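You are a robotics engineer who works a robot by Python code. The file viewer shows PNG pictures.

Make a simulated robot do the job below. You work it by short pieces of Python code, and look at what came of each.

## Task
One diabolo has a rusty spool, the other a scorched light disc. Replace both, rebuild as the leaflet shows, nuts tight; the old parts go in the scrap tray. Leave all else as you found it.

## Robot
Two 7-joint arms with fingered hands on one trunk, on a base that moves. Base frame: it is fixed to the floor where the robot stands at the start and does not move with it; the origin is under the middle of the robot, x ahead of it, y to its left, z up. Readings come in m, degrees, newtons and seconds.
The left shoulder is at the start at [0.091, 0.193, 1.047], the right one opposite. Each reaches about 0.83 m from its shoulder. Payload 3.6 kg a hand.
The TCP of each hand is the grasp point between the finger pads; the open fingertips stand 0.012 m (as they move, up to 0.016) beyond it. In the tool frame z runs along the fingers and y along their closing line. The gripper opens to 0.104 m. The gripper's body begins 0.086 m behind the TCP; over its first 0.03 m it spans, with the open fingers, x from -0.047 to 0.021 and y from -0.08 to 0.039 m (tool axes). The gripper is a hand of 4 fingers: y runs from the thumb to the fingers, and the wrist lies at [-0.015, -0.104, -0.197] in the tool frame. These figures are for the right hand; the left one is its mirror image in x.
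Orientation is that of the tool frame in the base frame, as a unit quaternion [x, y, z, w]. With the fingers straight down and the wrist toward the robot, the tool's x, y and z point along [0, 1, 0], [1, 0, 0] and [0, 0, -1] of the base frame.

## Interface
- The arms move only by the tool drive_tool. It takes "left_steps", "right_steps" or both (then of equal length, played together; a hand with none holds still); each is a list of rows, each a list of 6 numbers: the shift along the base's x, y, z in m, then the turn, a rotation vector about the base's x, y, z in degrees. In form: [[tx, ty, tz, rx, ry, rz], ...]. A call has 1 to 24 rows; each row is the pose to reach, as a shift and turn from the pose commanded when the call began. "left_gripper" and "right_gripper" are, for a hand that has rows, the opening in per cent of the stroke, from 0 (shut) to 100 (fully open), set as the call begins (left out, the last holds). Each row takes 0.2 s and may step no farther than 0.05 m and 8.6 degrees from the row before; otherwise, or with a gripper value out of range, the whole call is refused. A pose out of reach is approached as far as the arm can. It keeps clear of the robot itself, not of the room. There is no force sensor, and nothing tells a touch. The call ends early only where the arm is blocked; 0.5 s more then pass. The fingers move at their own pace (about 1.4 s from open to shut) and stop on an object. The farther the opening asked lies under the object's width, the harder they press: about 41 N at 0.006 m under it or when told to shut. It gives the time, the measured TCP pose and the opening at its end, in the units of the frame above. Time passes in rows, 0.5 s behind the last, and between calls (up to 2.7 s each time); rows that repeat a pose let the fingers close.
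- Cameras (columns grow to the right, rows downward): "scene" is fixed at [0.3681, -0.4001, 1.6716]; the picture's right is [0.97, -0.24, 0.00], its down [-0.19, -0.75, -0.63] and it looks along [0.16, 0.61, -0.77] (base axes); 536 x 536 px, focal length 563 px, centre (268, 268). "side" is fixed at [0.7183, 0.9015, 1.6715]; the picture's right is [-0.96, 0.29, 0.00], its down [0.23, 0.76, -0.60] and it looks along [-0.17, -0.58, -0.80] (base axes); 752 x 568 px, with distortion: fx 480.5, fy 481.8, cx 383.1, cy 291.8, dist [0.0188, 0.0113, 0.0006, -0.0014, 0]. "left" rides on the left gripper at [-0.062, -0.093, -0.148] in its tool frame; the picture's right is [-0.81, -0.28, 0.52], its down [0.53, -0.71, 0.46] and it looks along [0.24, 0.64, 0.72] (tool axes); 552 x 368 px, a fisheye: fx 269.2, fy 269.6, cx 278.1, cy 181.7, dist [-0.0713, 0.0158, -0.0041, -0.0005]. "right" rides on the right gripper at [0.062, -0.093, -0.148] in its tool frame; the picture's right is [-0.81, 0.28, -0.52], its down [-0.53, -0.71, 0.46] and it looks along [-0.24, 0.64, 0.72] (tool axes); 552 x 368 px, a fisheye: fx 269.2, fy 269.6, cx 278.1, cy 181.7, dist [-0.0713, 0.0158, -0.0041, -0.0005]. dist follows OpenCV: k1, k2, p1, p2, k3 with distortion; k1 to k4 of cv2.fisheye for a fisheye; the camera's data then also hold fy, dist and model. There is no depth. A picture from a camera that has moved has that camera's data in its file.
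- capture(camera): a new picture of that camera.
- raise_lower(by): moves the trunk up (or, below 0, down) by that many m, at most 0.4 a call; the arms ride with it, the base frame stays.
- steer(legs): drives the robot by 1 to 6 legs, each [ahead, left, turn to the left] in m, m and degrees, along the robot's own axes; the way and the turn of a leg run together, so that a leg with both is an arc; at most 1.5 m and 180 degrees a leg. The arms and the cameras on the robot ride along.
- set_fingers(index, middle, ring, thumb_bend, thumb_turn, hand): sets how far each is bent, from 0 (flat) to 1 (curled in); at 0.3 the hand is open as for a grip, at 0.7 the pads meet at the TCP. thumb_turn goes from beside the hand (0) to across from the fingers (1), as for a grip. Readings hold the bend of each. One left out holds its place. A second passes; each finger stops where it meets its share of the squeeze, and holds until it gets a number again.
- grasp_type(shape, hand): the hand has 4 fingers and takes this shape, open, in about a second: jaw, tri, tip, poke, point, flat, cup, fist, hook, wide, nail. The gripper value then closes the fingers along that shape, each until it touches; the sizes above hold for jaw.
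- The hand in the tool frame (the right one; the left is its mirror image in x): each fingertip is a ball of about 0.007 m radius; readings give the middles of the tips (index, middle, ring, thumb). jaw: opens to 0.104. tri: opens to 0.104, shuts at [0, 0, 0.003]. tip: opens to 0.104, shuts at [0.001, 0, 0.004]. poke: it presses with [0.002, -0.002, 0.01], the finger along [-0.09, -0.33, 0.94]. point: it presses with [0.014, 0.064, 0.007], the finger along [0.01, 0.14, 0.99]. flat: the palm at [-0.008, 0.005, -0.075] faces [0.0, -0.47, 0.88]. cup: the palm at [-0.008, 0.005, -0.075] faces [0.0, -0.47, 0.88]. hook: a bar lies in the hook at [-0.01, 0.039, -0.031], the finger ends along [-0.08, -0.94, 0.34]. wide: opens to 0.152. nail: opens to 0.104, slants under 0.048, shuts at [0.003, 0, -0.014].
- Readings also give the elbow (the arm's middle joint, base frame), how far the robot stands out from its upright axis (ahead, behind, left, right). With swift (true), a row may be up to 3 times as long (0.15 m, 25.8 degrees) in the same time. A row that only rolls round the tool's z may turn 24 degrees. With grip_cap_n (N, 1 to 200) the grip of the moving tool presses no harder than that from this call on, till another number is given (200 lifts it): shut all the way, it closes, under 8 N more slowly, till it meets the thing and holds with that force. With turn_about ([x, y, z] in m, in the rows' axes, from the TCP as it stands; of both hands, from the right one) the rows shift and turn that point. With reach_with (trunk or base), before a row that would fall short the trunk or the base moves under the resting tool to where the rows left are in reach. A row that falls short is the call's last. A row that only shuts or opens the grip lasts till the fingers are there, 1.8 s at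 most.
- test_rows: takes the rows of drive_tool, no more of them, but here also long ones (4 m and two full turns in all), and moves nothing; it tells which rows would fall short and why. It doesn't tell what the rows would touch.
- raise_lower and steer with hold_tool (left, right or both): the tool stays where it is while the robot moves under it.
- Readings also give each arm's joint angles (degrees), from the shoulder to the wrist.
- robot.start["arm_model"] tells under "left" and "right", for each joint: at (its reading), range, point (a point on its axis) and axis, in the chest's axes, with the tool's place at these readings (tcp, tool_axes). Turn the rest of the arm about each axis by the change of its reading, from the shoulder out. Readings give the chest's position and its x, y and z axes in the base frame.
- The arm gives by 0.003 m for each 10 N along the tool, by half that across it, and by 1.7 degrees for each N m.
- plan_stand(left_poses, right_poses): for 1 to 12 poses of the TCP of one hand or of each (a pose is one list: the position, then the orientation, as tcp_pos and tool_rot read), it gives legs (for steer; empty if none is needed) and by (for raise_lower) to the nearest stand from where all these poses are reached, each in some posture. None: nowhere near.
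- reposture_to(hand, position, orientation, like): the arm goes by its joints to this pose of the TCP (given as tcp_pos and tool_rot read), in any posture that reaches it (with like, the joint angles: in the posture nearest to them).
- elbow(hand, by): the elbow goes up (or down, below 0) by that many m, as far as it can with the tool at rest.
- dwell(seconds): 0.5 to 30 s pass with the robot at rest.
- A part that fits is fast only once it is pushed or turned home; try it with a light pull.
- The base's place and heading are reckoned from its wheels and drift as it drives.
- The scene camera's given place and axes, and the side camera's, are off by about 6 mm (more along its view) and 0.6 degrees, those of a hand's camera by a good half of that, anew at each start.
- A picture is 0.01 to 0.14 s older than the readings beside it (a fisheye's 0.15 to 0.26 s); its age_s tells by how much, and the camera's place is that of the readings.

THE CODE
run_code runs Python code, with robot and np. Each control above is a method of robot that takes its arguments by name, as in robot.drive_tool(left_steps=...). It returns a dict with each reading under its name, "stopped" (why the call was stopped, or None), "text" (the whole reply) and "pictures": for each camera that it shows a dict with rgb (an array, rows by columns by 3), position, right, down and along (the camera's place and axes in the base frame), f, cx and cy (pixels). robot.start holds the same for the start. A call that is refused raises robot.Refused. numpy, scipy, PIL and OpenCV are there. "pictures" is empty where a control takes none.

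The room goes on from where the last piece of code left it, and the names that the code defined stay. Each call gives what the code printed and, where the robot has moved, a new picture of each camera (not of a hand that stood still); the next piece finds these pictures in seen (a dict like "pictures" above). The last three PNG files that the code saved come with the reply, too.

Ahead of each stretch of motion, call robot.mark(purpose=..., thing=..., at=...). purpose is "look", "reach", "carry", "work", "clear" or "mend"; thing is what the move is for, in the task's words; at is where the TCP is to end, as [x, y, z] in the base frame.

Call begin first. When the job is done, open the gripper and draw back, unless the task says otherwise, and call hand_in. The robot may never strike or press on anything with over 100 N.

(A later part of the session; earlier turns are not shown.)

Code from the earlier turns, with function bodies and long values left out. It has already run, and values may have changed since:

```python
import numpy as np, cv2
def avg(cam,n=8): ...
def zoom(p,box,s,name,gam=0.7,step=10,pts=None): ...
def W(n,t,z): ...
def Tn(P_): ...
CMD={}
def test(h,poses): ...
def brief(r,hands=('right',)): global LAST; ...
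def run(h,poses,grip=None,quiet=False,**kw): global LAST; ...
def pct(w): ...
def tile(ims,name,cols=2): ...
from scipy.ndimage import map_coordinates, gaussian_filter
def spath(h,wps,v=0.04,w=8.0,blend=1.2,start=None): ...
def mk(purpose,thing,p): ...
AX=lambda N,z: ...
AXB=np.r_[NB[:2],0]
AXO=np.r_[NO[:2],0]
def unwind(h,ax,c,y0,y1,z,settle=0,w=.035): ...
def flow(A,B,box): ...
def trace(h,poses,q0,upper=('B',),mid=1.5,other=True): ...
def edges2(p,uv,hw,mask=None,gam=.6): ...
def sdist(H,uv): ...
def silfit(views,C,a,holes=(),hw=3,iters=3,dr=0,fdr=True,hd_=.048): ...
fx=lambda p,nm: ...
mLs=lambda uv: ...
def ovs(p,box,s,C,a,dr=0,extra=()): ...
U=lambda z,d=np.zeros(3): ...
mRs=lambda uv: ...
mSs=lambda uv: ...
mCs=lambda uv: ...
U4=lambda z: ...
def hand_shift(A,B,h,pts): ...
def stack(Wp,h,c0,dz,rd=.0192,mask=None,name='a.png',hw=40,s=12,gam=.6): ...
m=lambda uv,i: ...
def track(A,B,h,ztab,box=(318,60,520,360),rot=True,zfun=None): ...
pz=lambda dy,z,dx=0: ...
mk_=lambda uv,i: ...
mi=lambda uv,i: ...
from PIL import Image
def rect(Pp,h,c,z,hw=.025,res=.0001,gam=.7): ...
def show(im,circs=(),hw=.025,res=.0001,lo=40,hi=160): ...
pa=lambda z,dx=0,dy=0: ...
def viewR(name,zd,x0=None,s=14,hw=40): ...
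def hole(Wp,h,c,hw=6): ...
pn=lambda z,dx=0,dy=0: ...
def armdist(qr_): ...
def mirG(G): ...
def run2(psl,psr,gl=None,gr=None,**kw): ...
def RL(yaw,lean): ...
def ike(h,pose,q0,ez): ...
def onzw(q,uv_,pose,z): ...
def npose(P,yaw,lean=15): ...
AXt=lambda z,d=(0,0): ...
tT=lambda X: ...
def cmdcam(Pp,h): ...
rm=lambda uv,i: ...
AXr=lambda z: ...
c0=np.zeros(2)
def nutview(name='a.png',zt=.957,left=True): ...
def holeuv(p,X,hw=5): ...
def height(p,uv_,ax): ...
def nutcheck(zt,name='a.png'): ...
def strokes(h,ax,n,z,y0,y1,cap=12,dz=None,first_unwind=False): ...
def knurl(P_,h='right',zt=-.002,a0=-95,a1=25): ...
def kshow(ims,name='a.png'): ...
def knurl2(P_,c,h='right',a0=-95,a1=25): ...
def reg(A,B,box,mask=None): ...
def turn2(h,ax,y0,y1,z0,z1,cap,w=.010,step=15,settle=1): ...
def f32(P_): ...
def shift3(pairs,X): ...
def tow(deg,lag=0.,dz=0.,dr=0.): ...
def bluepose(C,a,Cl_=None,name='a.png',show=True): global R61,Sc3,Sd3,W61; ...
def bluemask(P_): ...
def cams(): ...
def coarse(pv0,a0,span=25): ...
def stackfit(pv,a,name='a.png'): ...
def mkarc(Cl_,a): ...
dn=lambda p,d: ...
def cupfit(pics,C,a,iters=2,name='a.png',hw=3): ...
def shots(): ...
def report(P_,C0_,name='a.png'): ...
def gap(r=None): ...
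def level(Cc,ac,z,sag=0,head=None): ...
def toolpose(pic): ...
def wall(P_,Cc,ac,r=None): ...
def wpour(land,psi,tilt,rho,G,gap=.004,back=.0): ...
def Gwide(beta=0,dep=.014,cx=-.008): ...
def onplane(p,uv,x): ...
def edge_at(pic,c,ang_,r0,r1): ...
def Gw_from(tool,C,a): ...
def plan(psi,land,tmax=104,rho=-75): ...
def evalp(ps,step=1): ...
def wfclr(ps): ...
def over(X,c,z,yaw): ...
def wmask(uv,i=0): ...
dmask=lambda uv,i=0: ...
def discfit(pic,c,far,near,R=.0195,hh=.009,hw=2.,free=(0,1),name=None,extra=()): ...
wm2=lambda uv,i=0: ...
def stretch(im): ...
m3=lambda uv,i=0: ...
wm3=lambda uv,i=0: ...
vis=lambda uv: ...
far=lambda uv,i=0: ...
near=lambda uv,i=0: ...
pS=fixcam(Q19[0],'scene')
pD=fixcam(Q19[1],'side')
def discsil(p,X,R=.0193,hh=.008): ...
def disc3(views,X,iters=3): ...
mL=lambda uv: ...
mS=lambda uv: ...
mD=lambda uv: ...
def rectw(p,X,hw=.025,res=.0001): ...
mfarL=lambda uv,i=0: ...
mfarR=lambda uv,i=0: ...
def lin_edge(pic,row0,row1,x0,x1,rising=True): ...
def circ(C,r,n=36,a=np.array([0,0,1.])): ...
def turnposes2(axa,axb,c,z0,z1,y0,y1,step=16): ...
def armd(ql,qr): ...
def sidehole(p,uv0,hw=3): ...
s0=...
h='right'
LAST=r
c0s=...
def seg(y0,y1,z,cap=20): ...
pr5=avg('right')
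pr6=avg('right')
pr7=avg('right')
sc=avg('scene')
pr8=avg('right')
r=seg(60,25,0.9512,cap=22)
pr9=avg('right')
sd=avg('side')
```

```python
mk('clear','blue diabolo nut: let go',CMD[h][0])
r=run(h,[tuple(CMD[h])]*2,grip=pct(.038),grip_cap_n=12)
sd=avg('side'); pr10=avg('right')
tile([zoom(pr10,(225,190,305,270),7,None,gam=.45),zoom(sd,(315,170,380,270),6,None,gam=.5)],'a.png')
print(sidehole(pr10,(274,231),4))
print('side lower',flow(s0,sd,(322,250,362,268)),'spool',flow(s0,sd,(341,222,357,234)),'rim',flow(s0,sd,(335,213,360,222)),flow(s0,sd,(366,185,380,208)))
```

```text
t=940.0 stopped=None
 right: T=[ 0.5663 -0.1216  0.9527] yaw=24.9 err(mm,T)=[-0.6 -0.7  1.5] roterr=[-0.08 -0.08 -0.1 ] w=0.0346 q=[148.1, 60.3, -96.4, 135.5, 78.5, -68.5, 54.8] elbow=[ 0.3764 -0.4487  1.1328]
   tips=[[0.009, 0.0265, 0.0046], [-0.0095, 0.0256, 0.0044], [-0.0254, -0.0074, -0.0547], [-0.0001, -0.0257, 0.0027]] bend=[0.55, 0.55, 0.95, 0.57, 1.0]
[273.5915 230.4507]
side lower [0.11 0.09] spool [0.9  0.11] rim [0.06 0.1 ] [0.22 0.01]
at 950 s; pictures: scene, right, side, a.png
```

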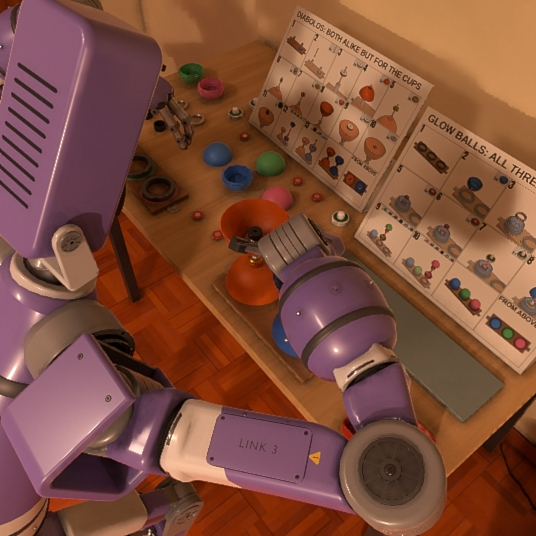

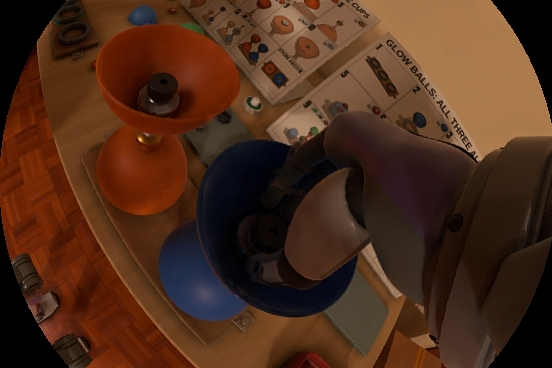

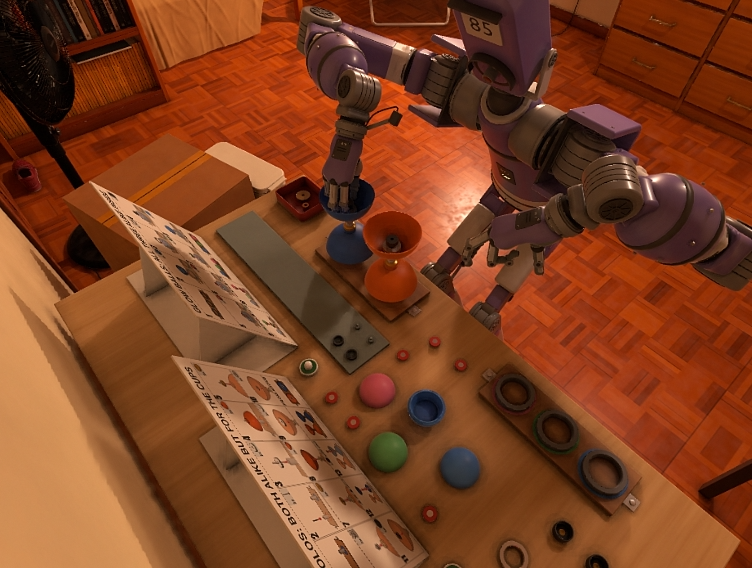

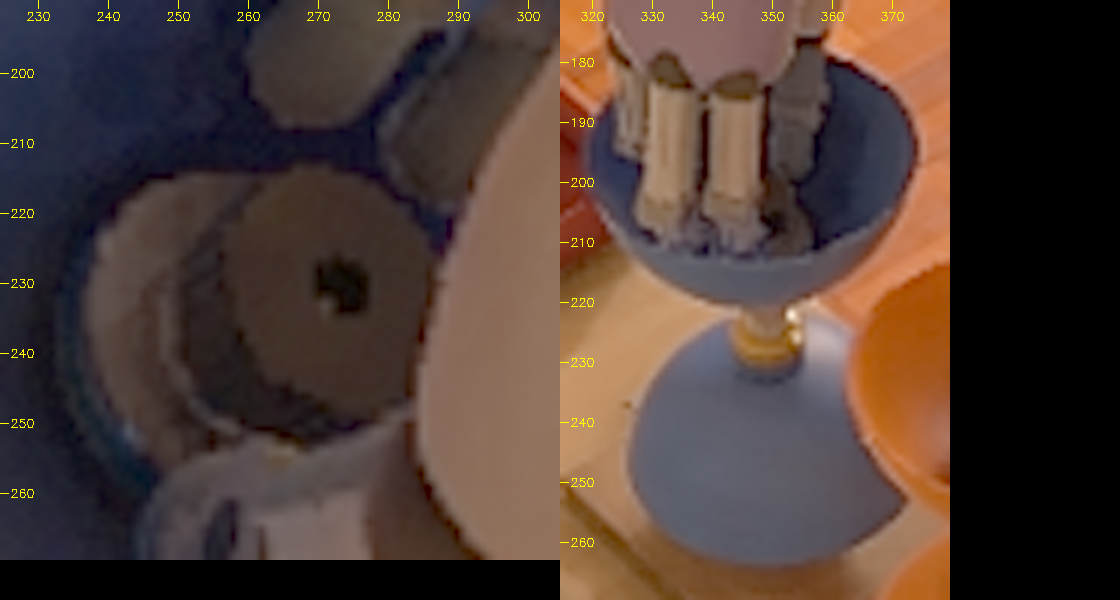

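```python
print(robot.start['right_tcp_pos'],robot.start['left_tcp_pos'])
pRrest=W(0.44,-0.30,1.05)
ps=spath(h,[(AX(AXB,1.015),25,0.025),(pRrest,45,0.04)])
print(len(ps),[np.round(Tn(p[0]),3).tolist() for p in ps])
print(test(h,ps))
q,e,mg,wst,qs=trace(h,ps[2:],LAST['right_joint angles'],upper=('O','B')); print(np.round(q),e,mg,wst)
```

```text
[0.417, -0.0484, 1.1226] [0.3564, 0.3294, 1.1467]
10 [[0.567, -0.121, 0.96], [0.567, -0.121, 0.983], [0.566, -0.122, 1.005], [0.554, -0.139, 1.019], [0.533, -0.169, 1.024], [0.511, -0.199, 1.03], [0.49, -0.229, 1.036], [0.469, -0.259, 1.042], [0.448, -0.288, 1.048], [0.44, -0.3, 1.05]]
every row is in reach
right fingertips at the last pose, as now bent (base frame): [[0.526, -0.063, 1.047], [0.543, -0.069, 1.047], [0.546, -0.107, 1.106], [0.516, -0.115, 1.048]]
[140.  99. -61. 128. 124. -88.  -6.] 0.0 10 {'table': 0.221, 'B': 0.034, 'O': 0.075, 'leaf': 0.255, 'tray': 0.235, 'balls': 0.369, 'arm': 0.311}
at 952 s; pictures: scene, side
```

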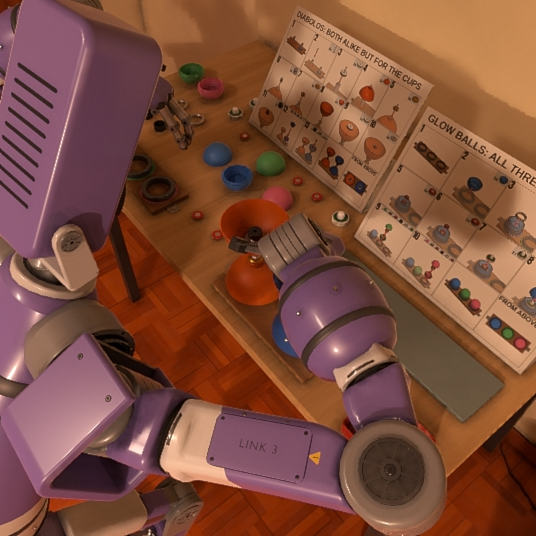

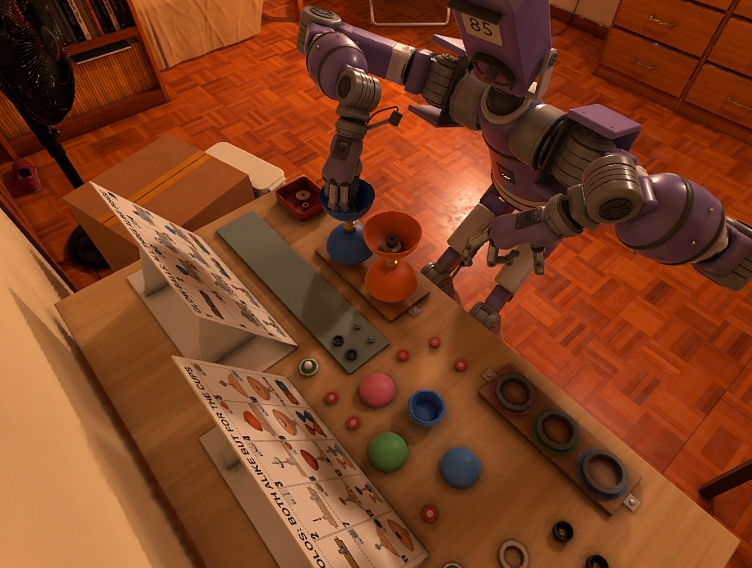

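```python
mk('clear','blue diabolo: hand clear',pRrest)
run(h,ps[:3],quiet=True)
r=run(h,ps[3:]+[ps[-1]],grip=100)
QF=shots(); sc,sd,pl,pr=QF
tile([zoom(sc,(205,185,365,375),3,None,gam=.6,step=0),zoom(c0s,(205,185,365,375),3,None,gam=.6,step=0),zoom(sd,(265,165,440,320),3,None,gam=.6,step=0),zoom(s0,(265,165,440,320),3,None,gam=.6,step=0)],'a.png')
```

```text
t=956.4 stopped=None
 right: T=[ 0.4404 -0.2999  1.0482] yaw=44.9 err(mm,T)=[ 0.4  0.1 -1.8] roterr=[ 0.09 -0.07 -0.11] w=0.0984 q=[151.8, 98.3, -71.2, 128.2, 122.8, -90.0, -4.9] elbow=[ 0.1855 -0.5026  1.0623]
   tips=[[0.0086, 0.059, 0.0019], [-0.0086, 0.0591, 0.0037], [-0.0254, -0.0074, -0.0547], [0.0003, -0.0585, 0.0018]] bend=[0.3, 0.3, 0.95, 0.34, 0.97]
at 975 s; pictures: scene, right, side, a.png
```

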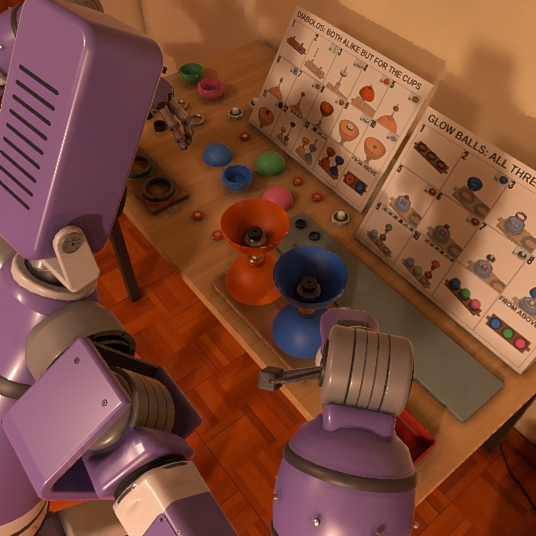

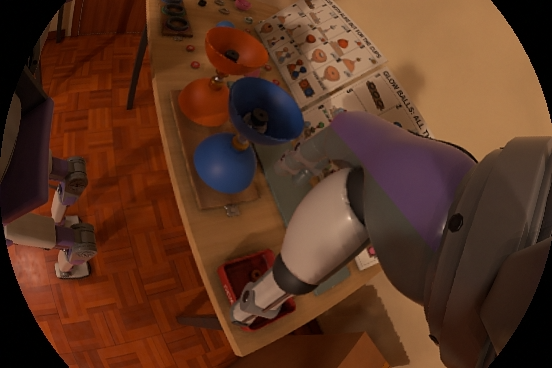

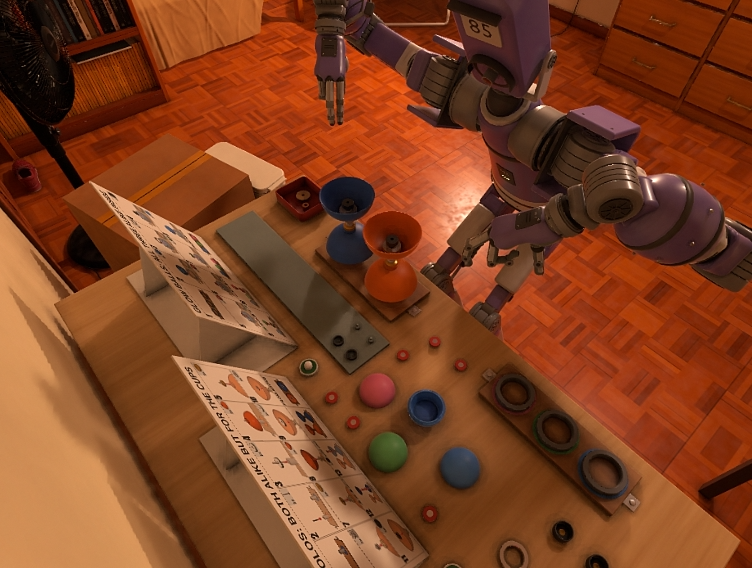

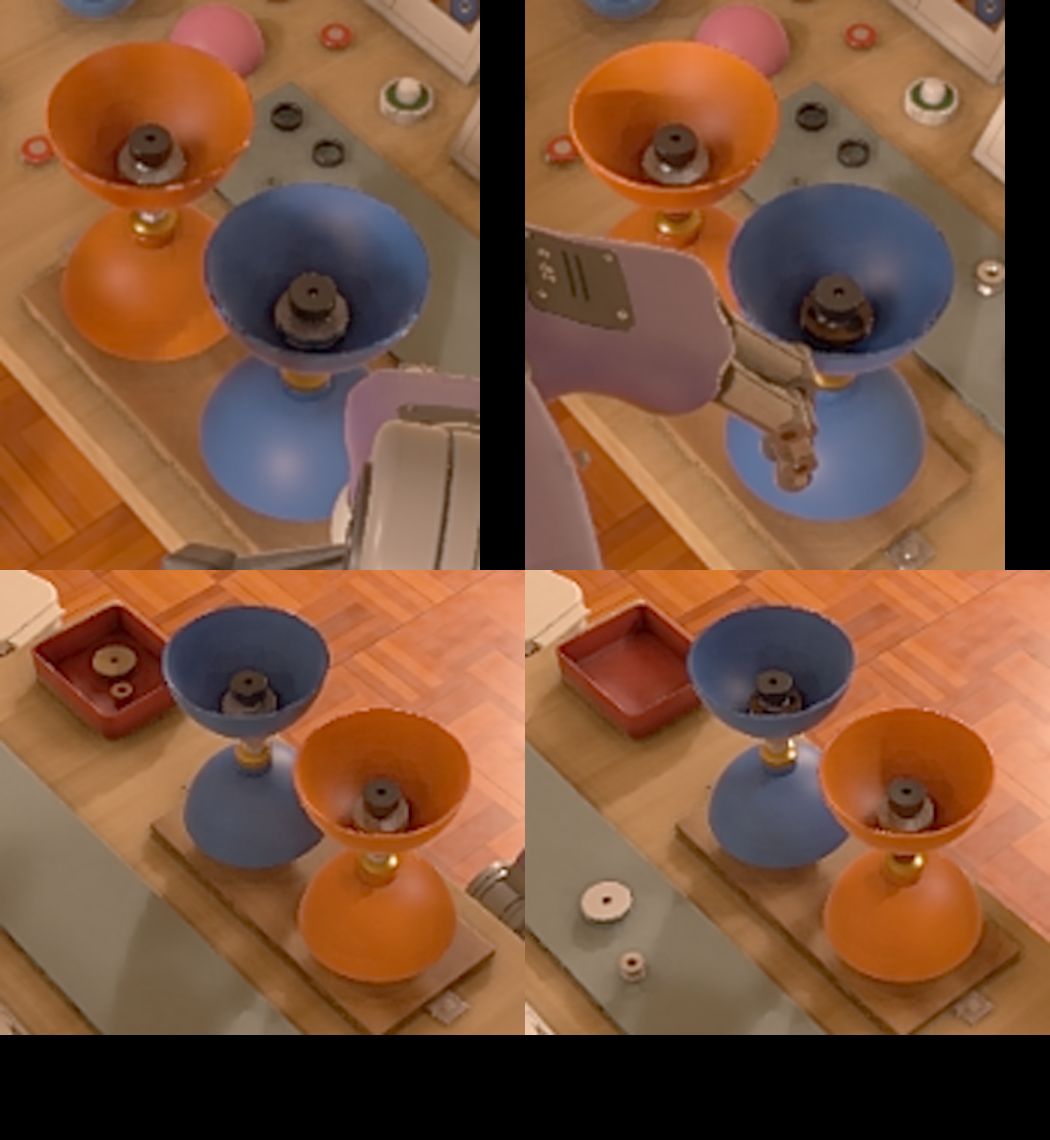

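```python
for nm,p,p0,cam,uvs in (('side',sd,s0,pD,{'B':(347,201.7),'O':(391.7,238.5)}),('scene',sc,c0s,pS,{'B':(309,281.7),'O':(254.7,230.5)})):
    for k,uv in uvs.items():
        a=sidehole(p,uv,2); b=sidehole(p0,uv,2); ax=AXB if k=='B' else AXO
        print(nm,k,np.round(a,2),np.round(b,2),height(cam,a,ax),height(cam,b,ax))
print('orange lower',flow(s0,sd,(365,285,418,306)),'rim',flow(s0,sd,(400,208,425,250)))
print('blue lower',flow(s0,sd,(322,250,362,268)),'rim',flow(s0,sd,(335,213,360,222)))
print('tray',flow(s0,sd,(272,195,310,225)))
A=sd['f32']; B=s0['f32']
chroma=lambda I:I/(I.sum(2,keepdims=True)+10)
d=np.abs(gaussian_filter(chroma(A)-chroma(B),(1,1,0))).sum(2)
Image.fromarray(np.clip(d*1500,0,255).astype(np.uint8)).save('b.png')
tile([zoom(sd,(315,170,430,310),5,None,gam=.55,step=0),zoom(s0,(315,170,430,310),5,None,gam=.55,step=0)],'a.png')
tile([zoom(pr,(165,15,315,215),4,None,gam=.55,step=0),zoom(pl,(270,0,400,190),4,None,gam=.55,step=0)],'c.png')
```

```text
side B [347.33 201.67] [347.2  201.64] (np.float64(0.9527), -0.1) (np.float64(0.9528), 0.2)
side O [391.67 238.45] [391.75 238.34] (np.float64(0.9524), 0.1) (np.float64(0.9527), -0.1)
scene B [308.89 281.51] [309.06 281.58] (np.float64(0.9545), 0.4) (np.float64(0.9544), 0.1)
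scene O [254.67 230.56] [254.72 230.56] (np.float64(0.9538), 0.2) (np.float64(0.9538), 0.1)
orange lower [0.09 0.11] rim [0.11 0.1 ]
blue lower [0.14 0.03] rim [0.1 0.1]
tray [-0.01  0.19]
at 975 s; pictures: b.png, a.png, c.png
```

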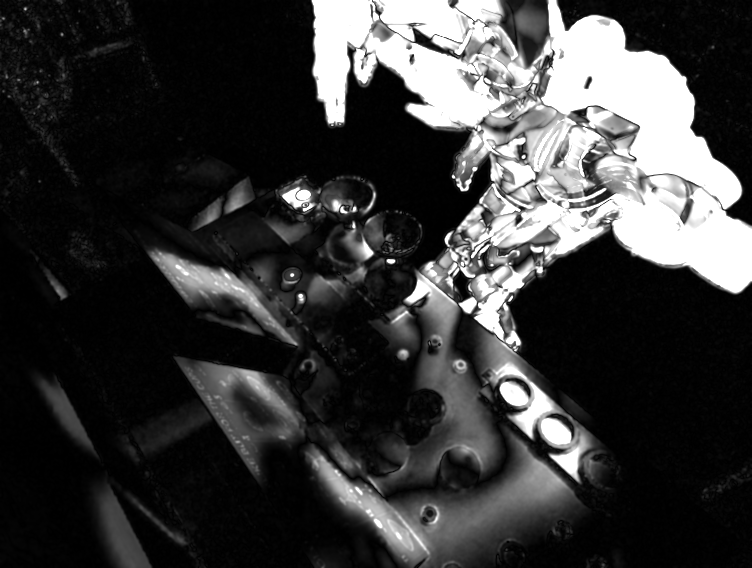

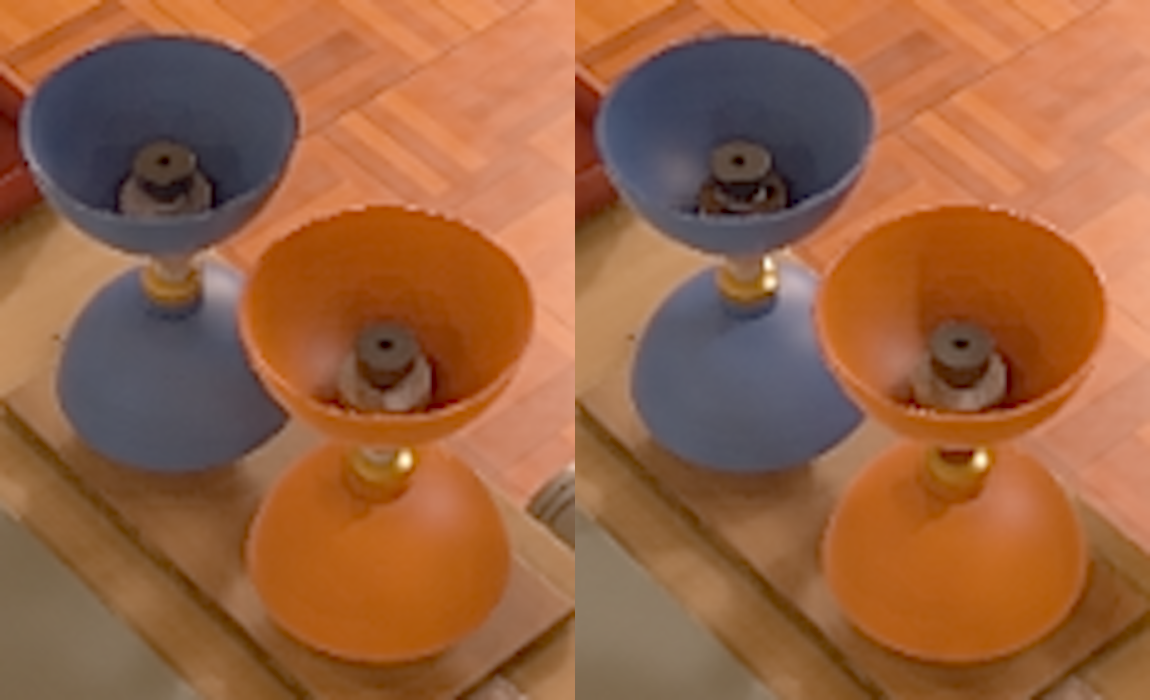

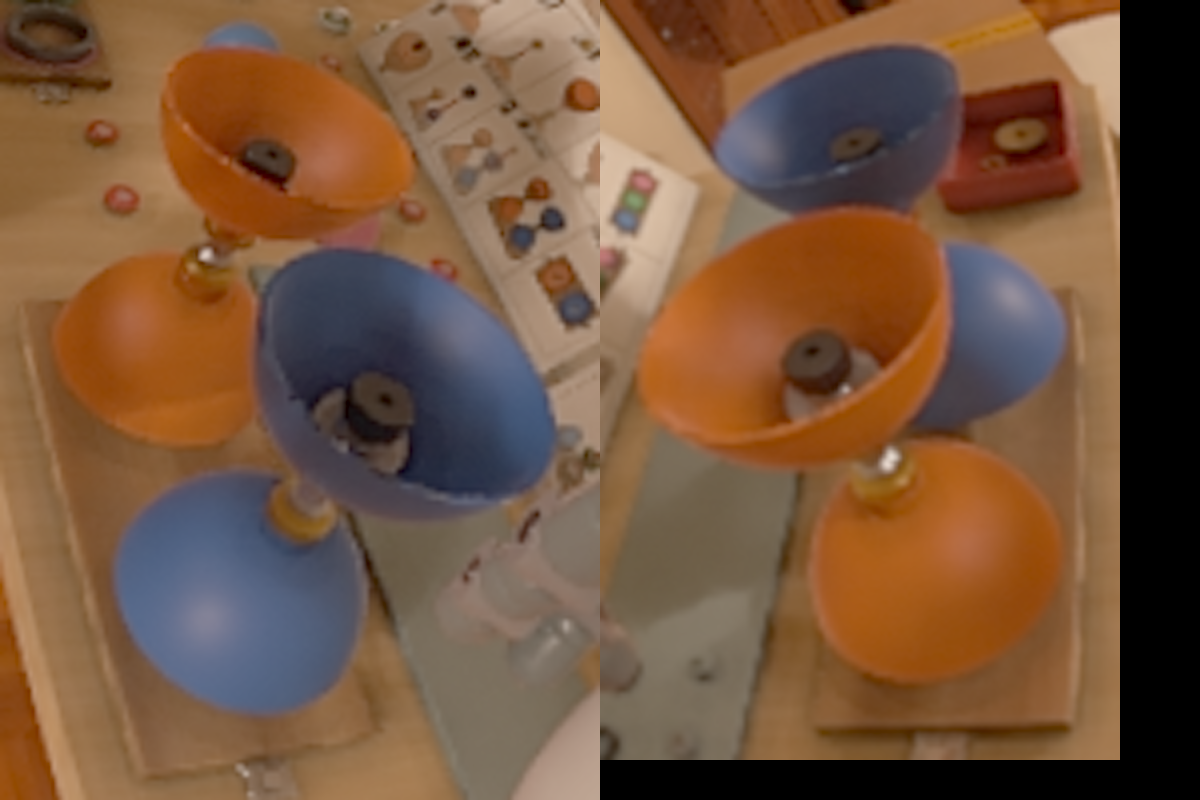

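```python
for nm,box in dict(stand=(485,365,640,515),pink=(355,370,400,410),bluecup=(405,388,448,430),green=(365,430,410,475),blueball=(438,445,482,490),cell1=(426,335,443,351),cell2=(452,358,469,374),cell3=(395,348,412,364),cell4=(323,390,340,406),cell5=(345,415,362,431),cell6=(420,504,440,524),lamp=(296,355,321,379),leaf1=(150,240,260,340),leaf2=(230,380,380,540),mat=(325,320,392,376)).items():
    print(nm,flow(s0,sd,box))
tile([zoom(sd,(280,320,680,556),1.6,None,step=0),zoom(s0,(280,320,680,556),1.6,None,step=0)],'a.png',cols=1)
```

```text
stand [0.1  0.06]
pink [0.07 0.06]
bluecup [0.06 0.06]
green [-0.01 -0.21]
blueball [0.12 1.05]
cell1 [-0.9   0.11]
cell2 [0.48 0.06]
cell3 [0.1  0.07]
cell4 [0.01 0.02]
cell5 [0.03 0.1 ]
cell6 [ 0.16 -0.48]
lamp [0.1  0.08]
leaf1 [0.09 0.11]
leaf2 [0.05 0.06]
mat [ 0.06 -0.01]
at 975 s; pictures: a.png
```

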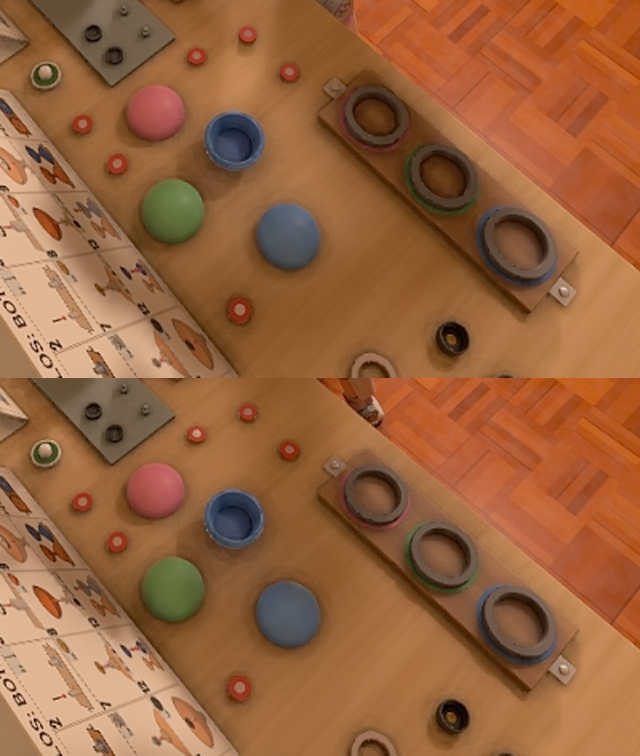

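Request:
hand_in()

```text
Handed in.
```

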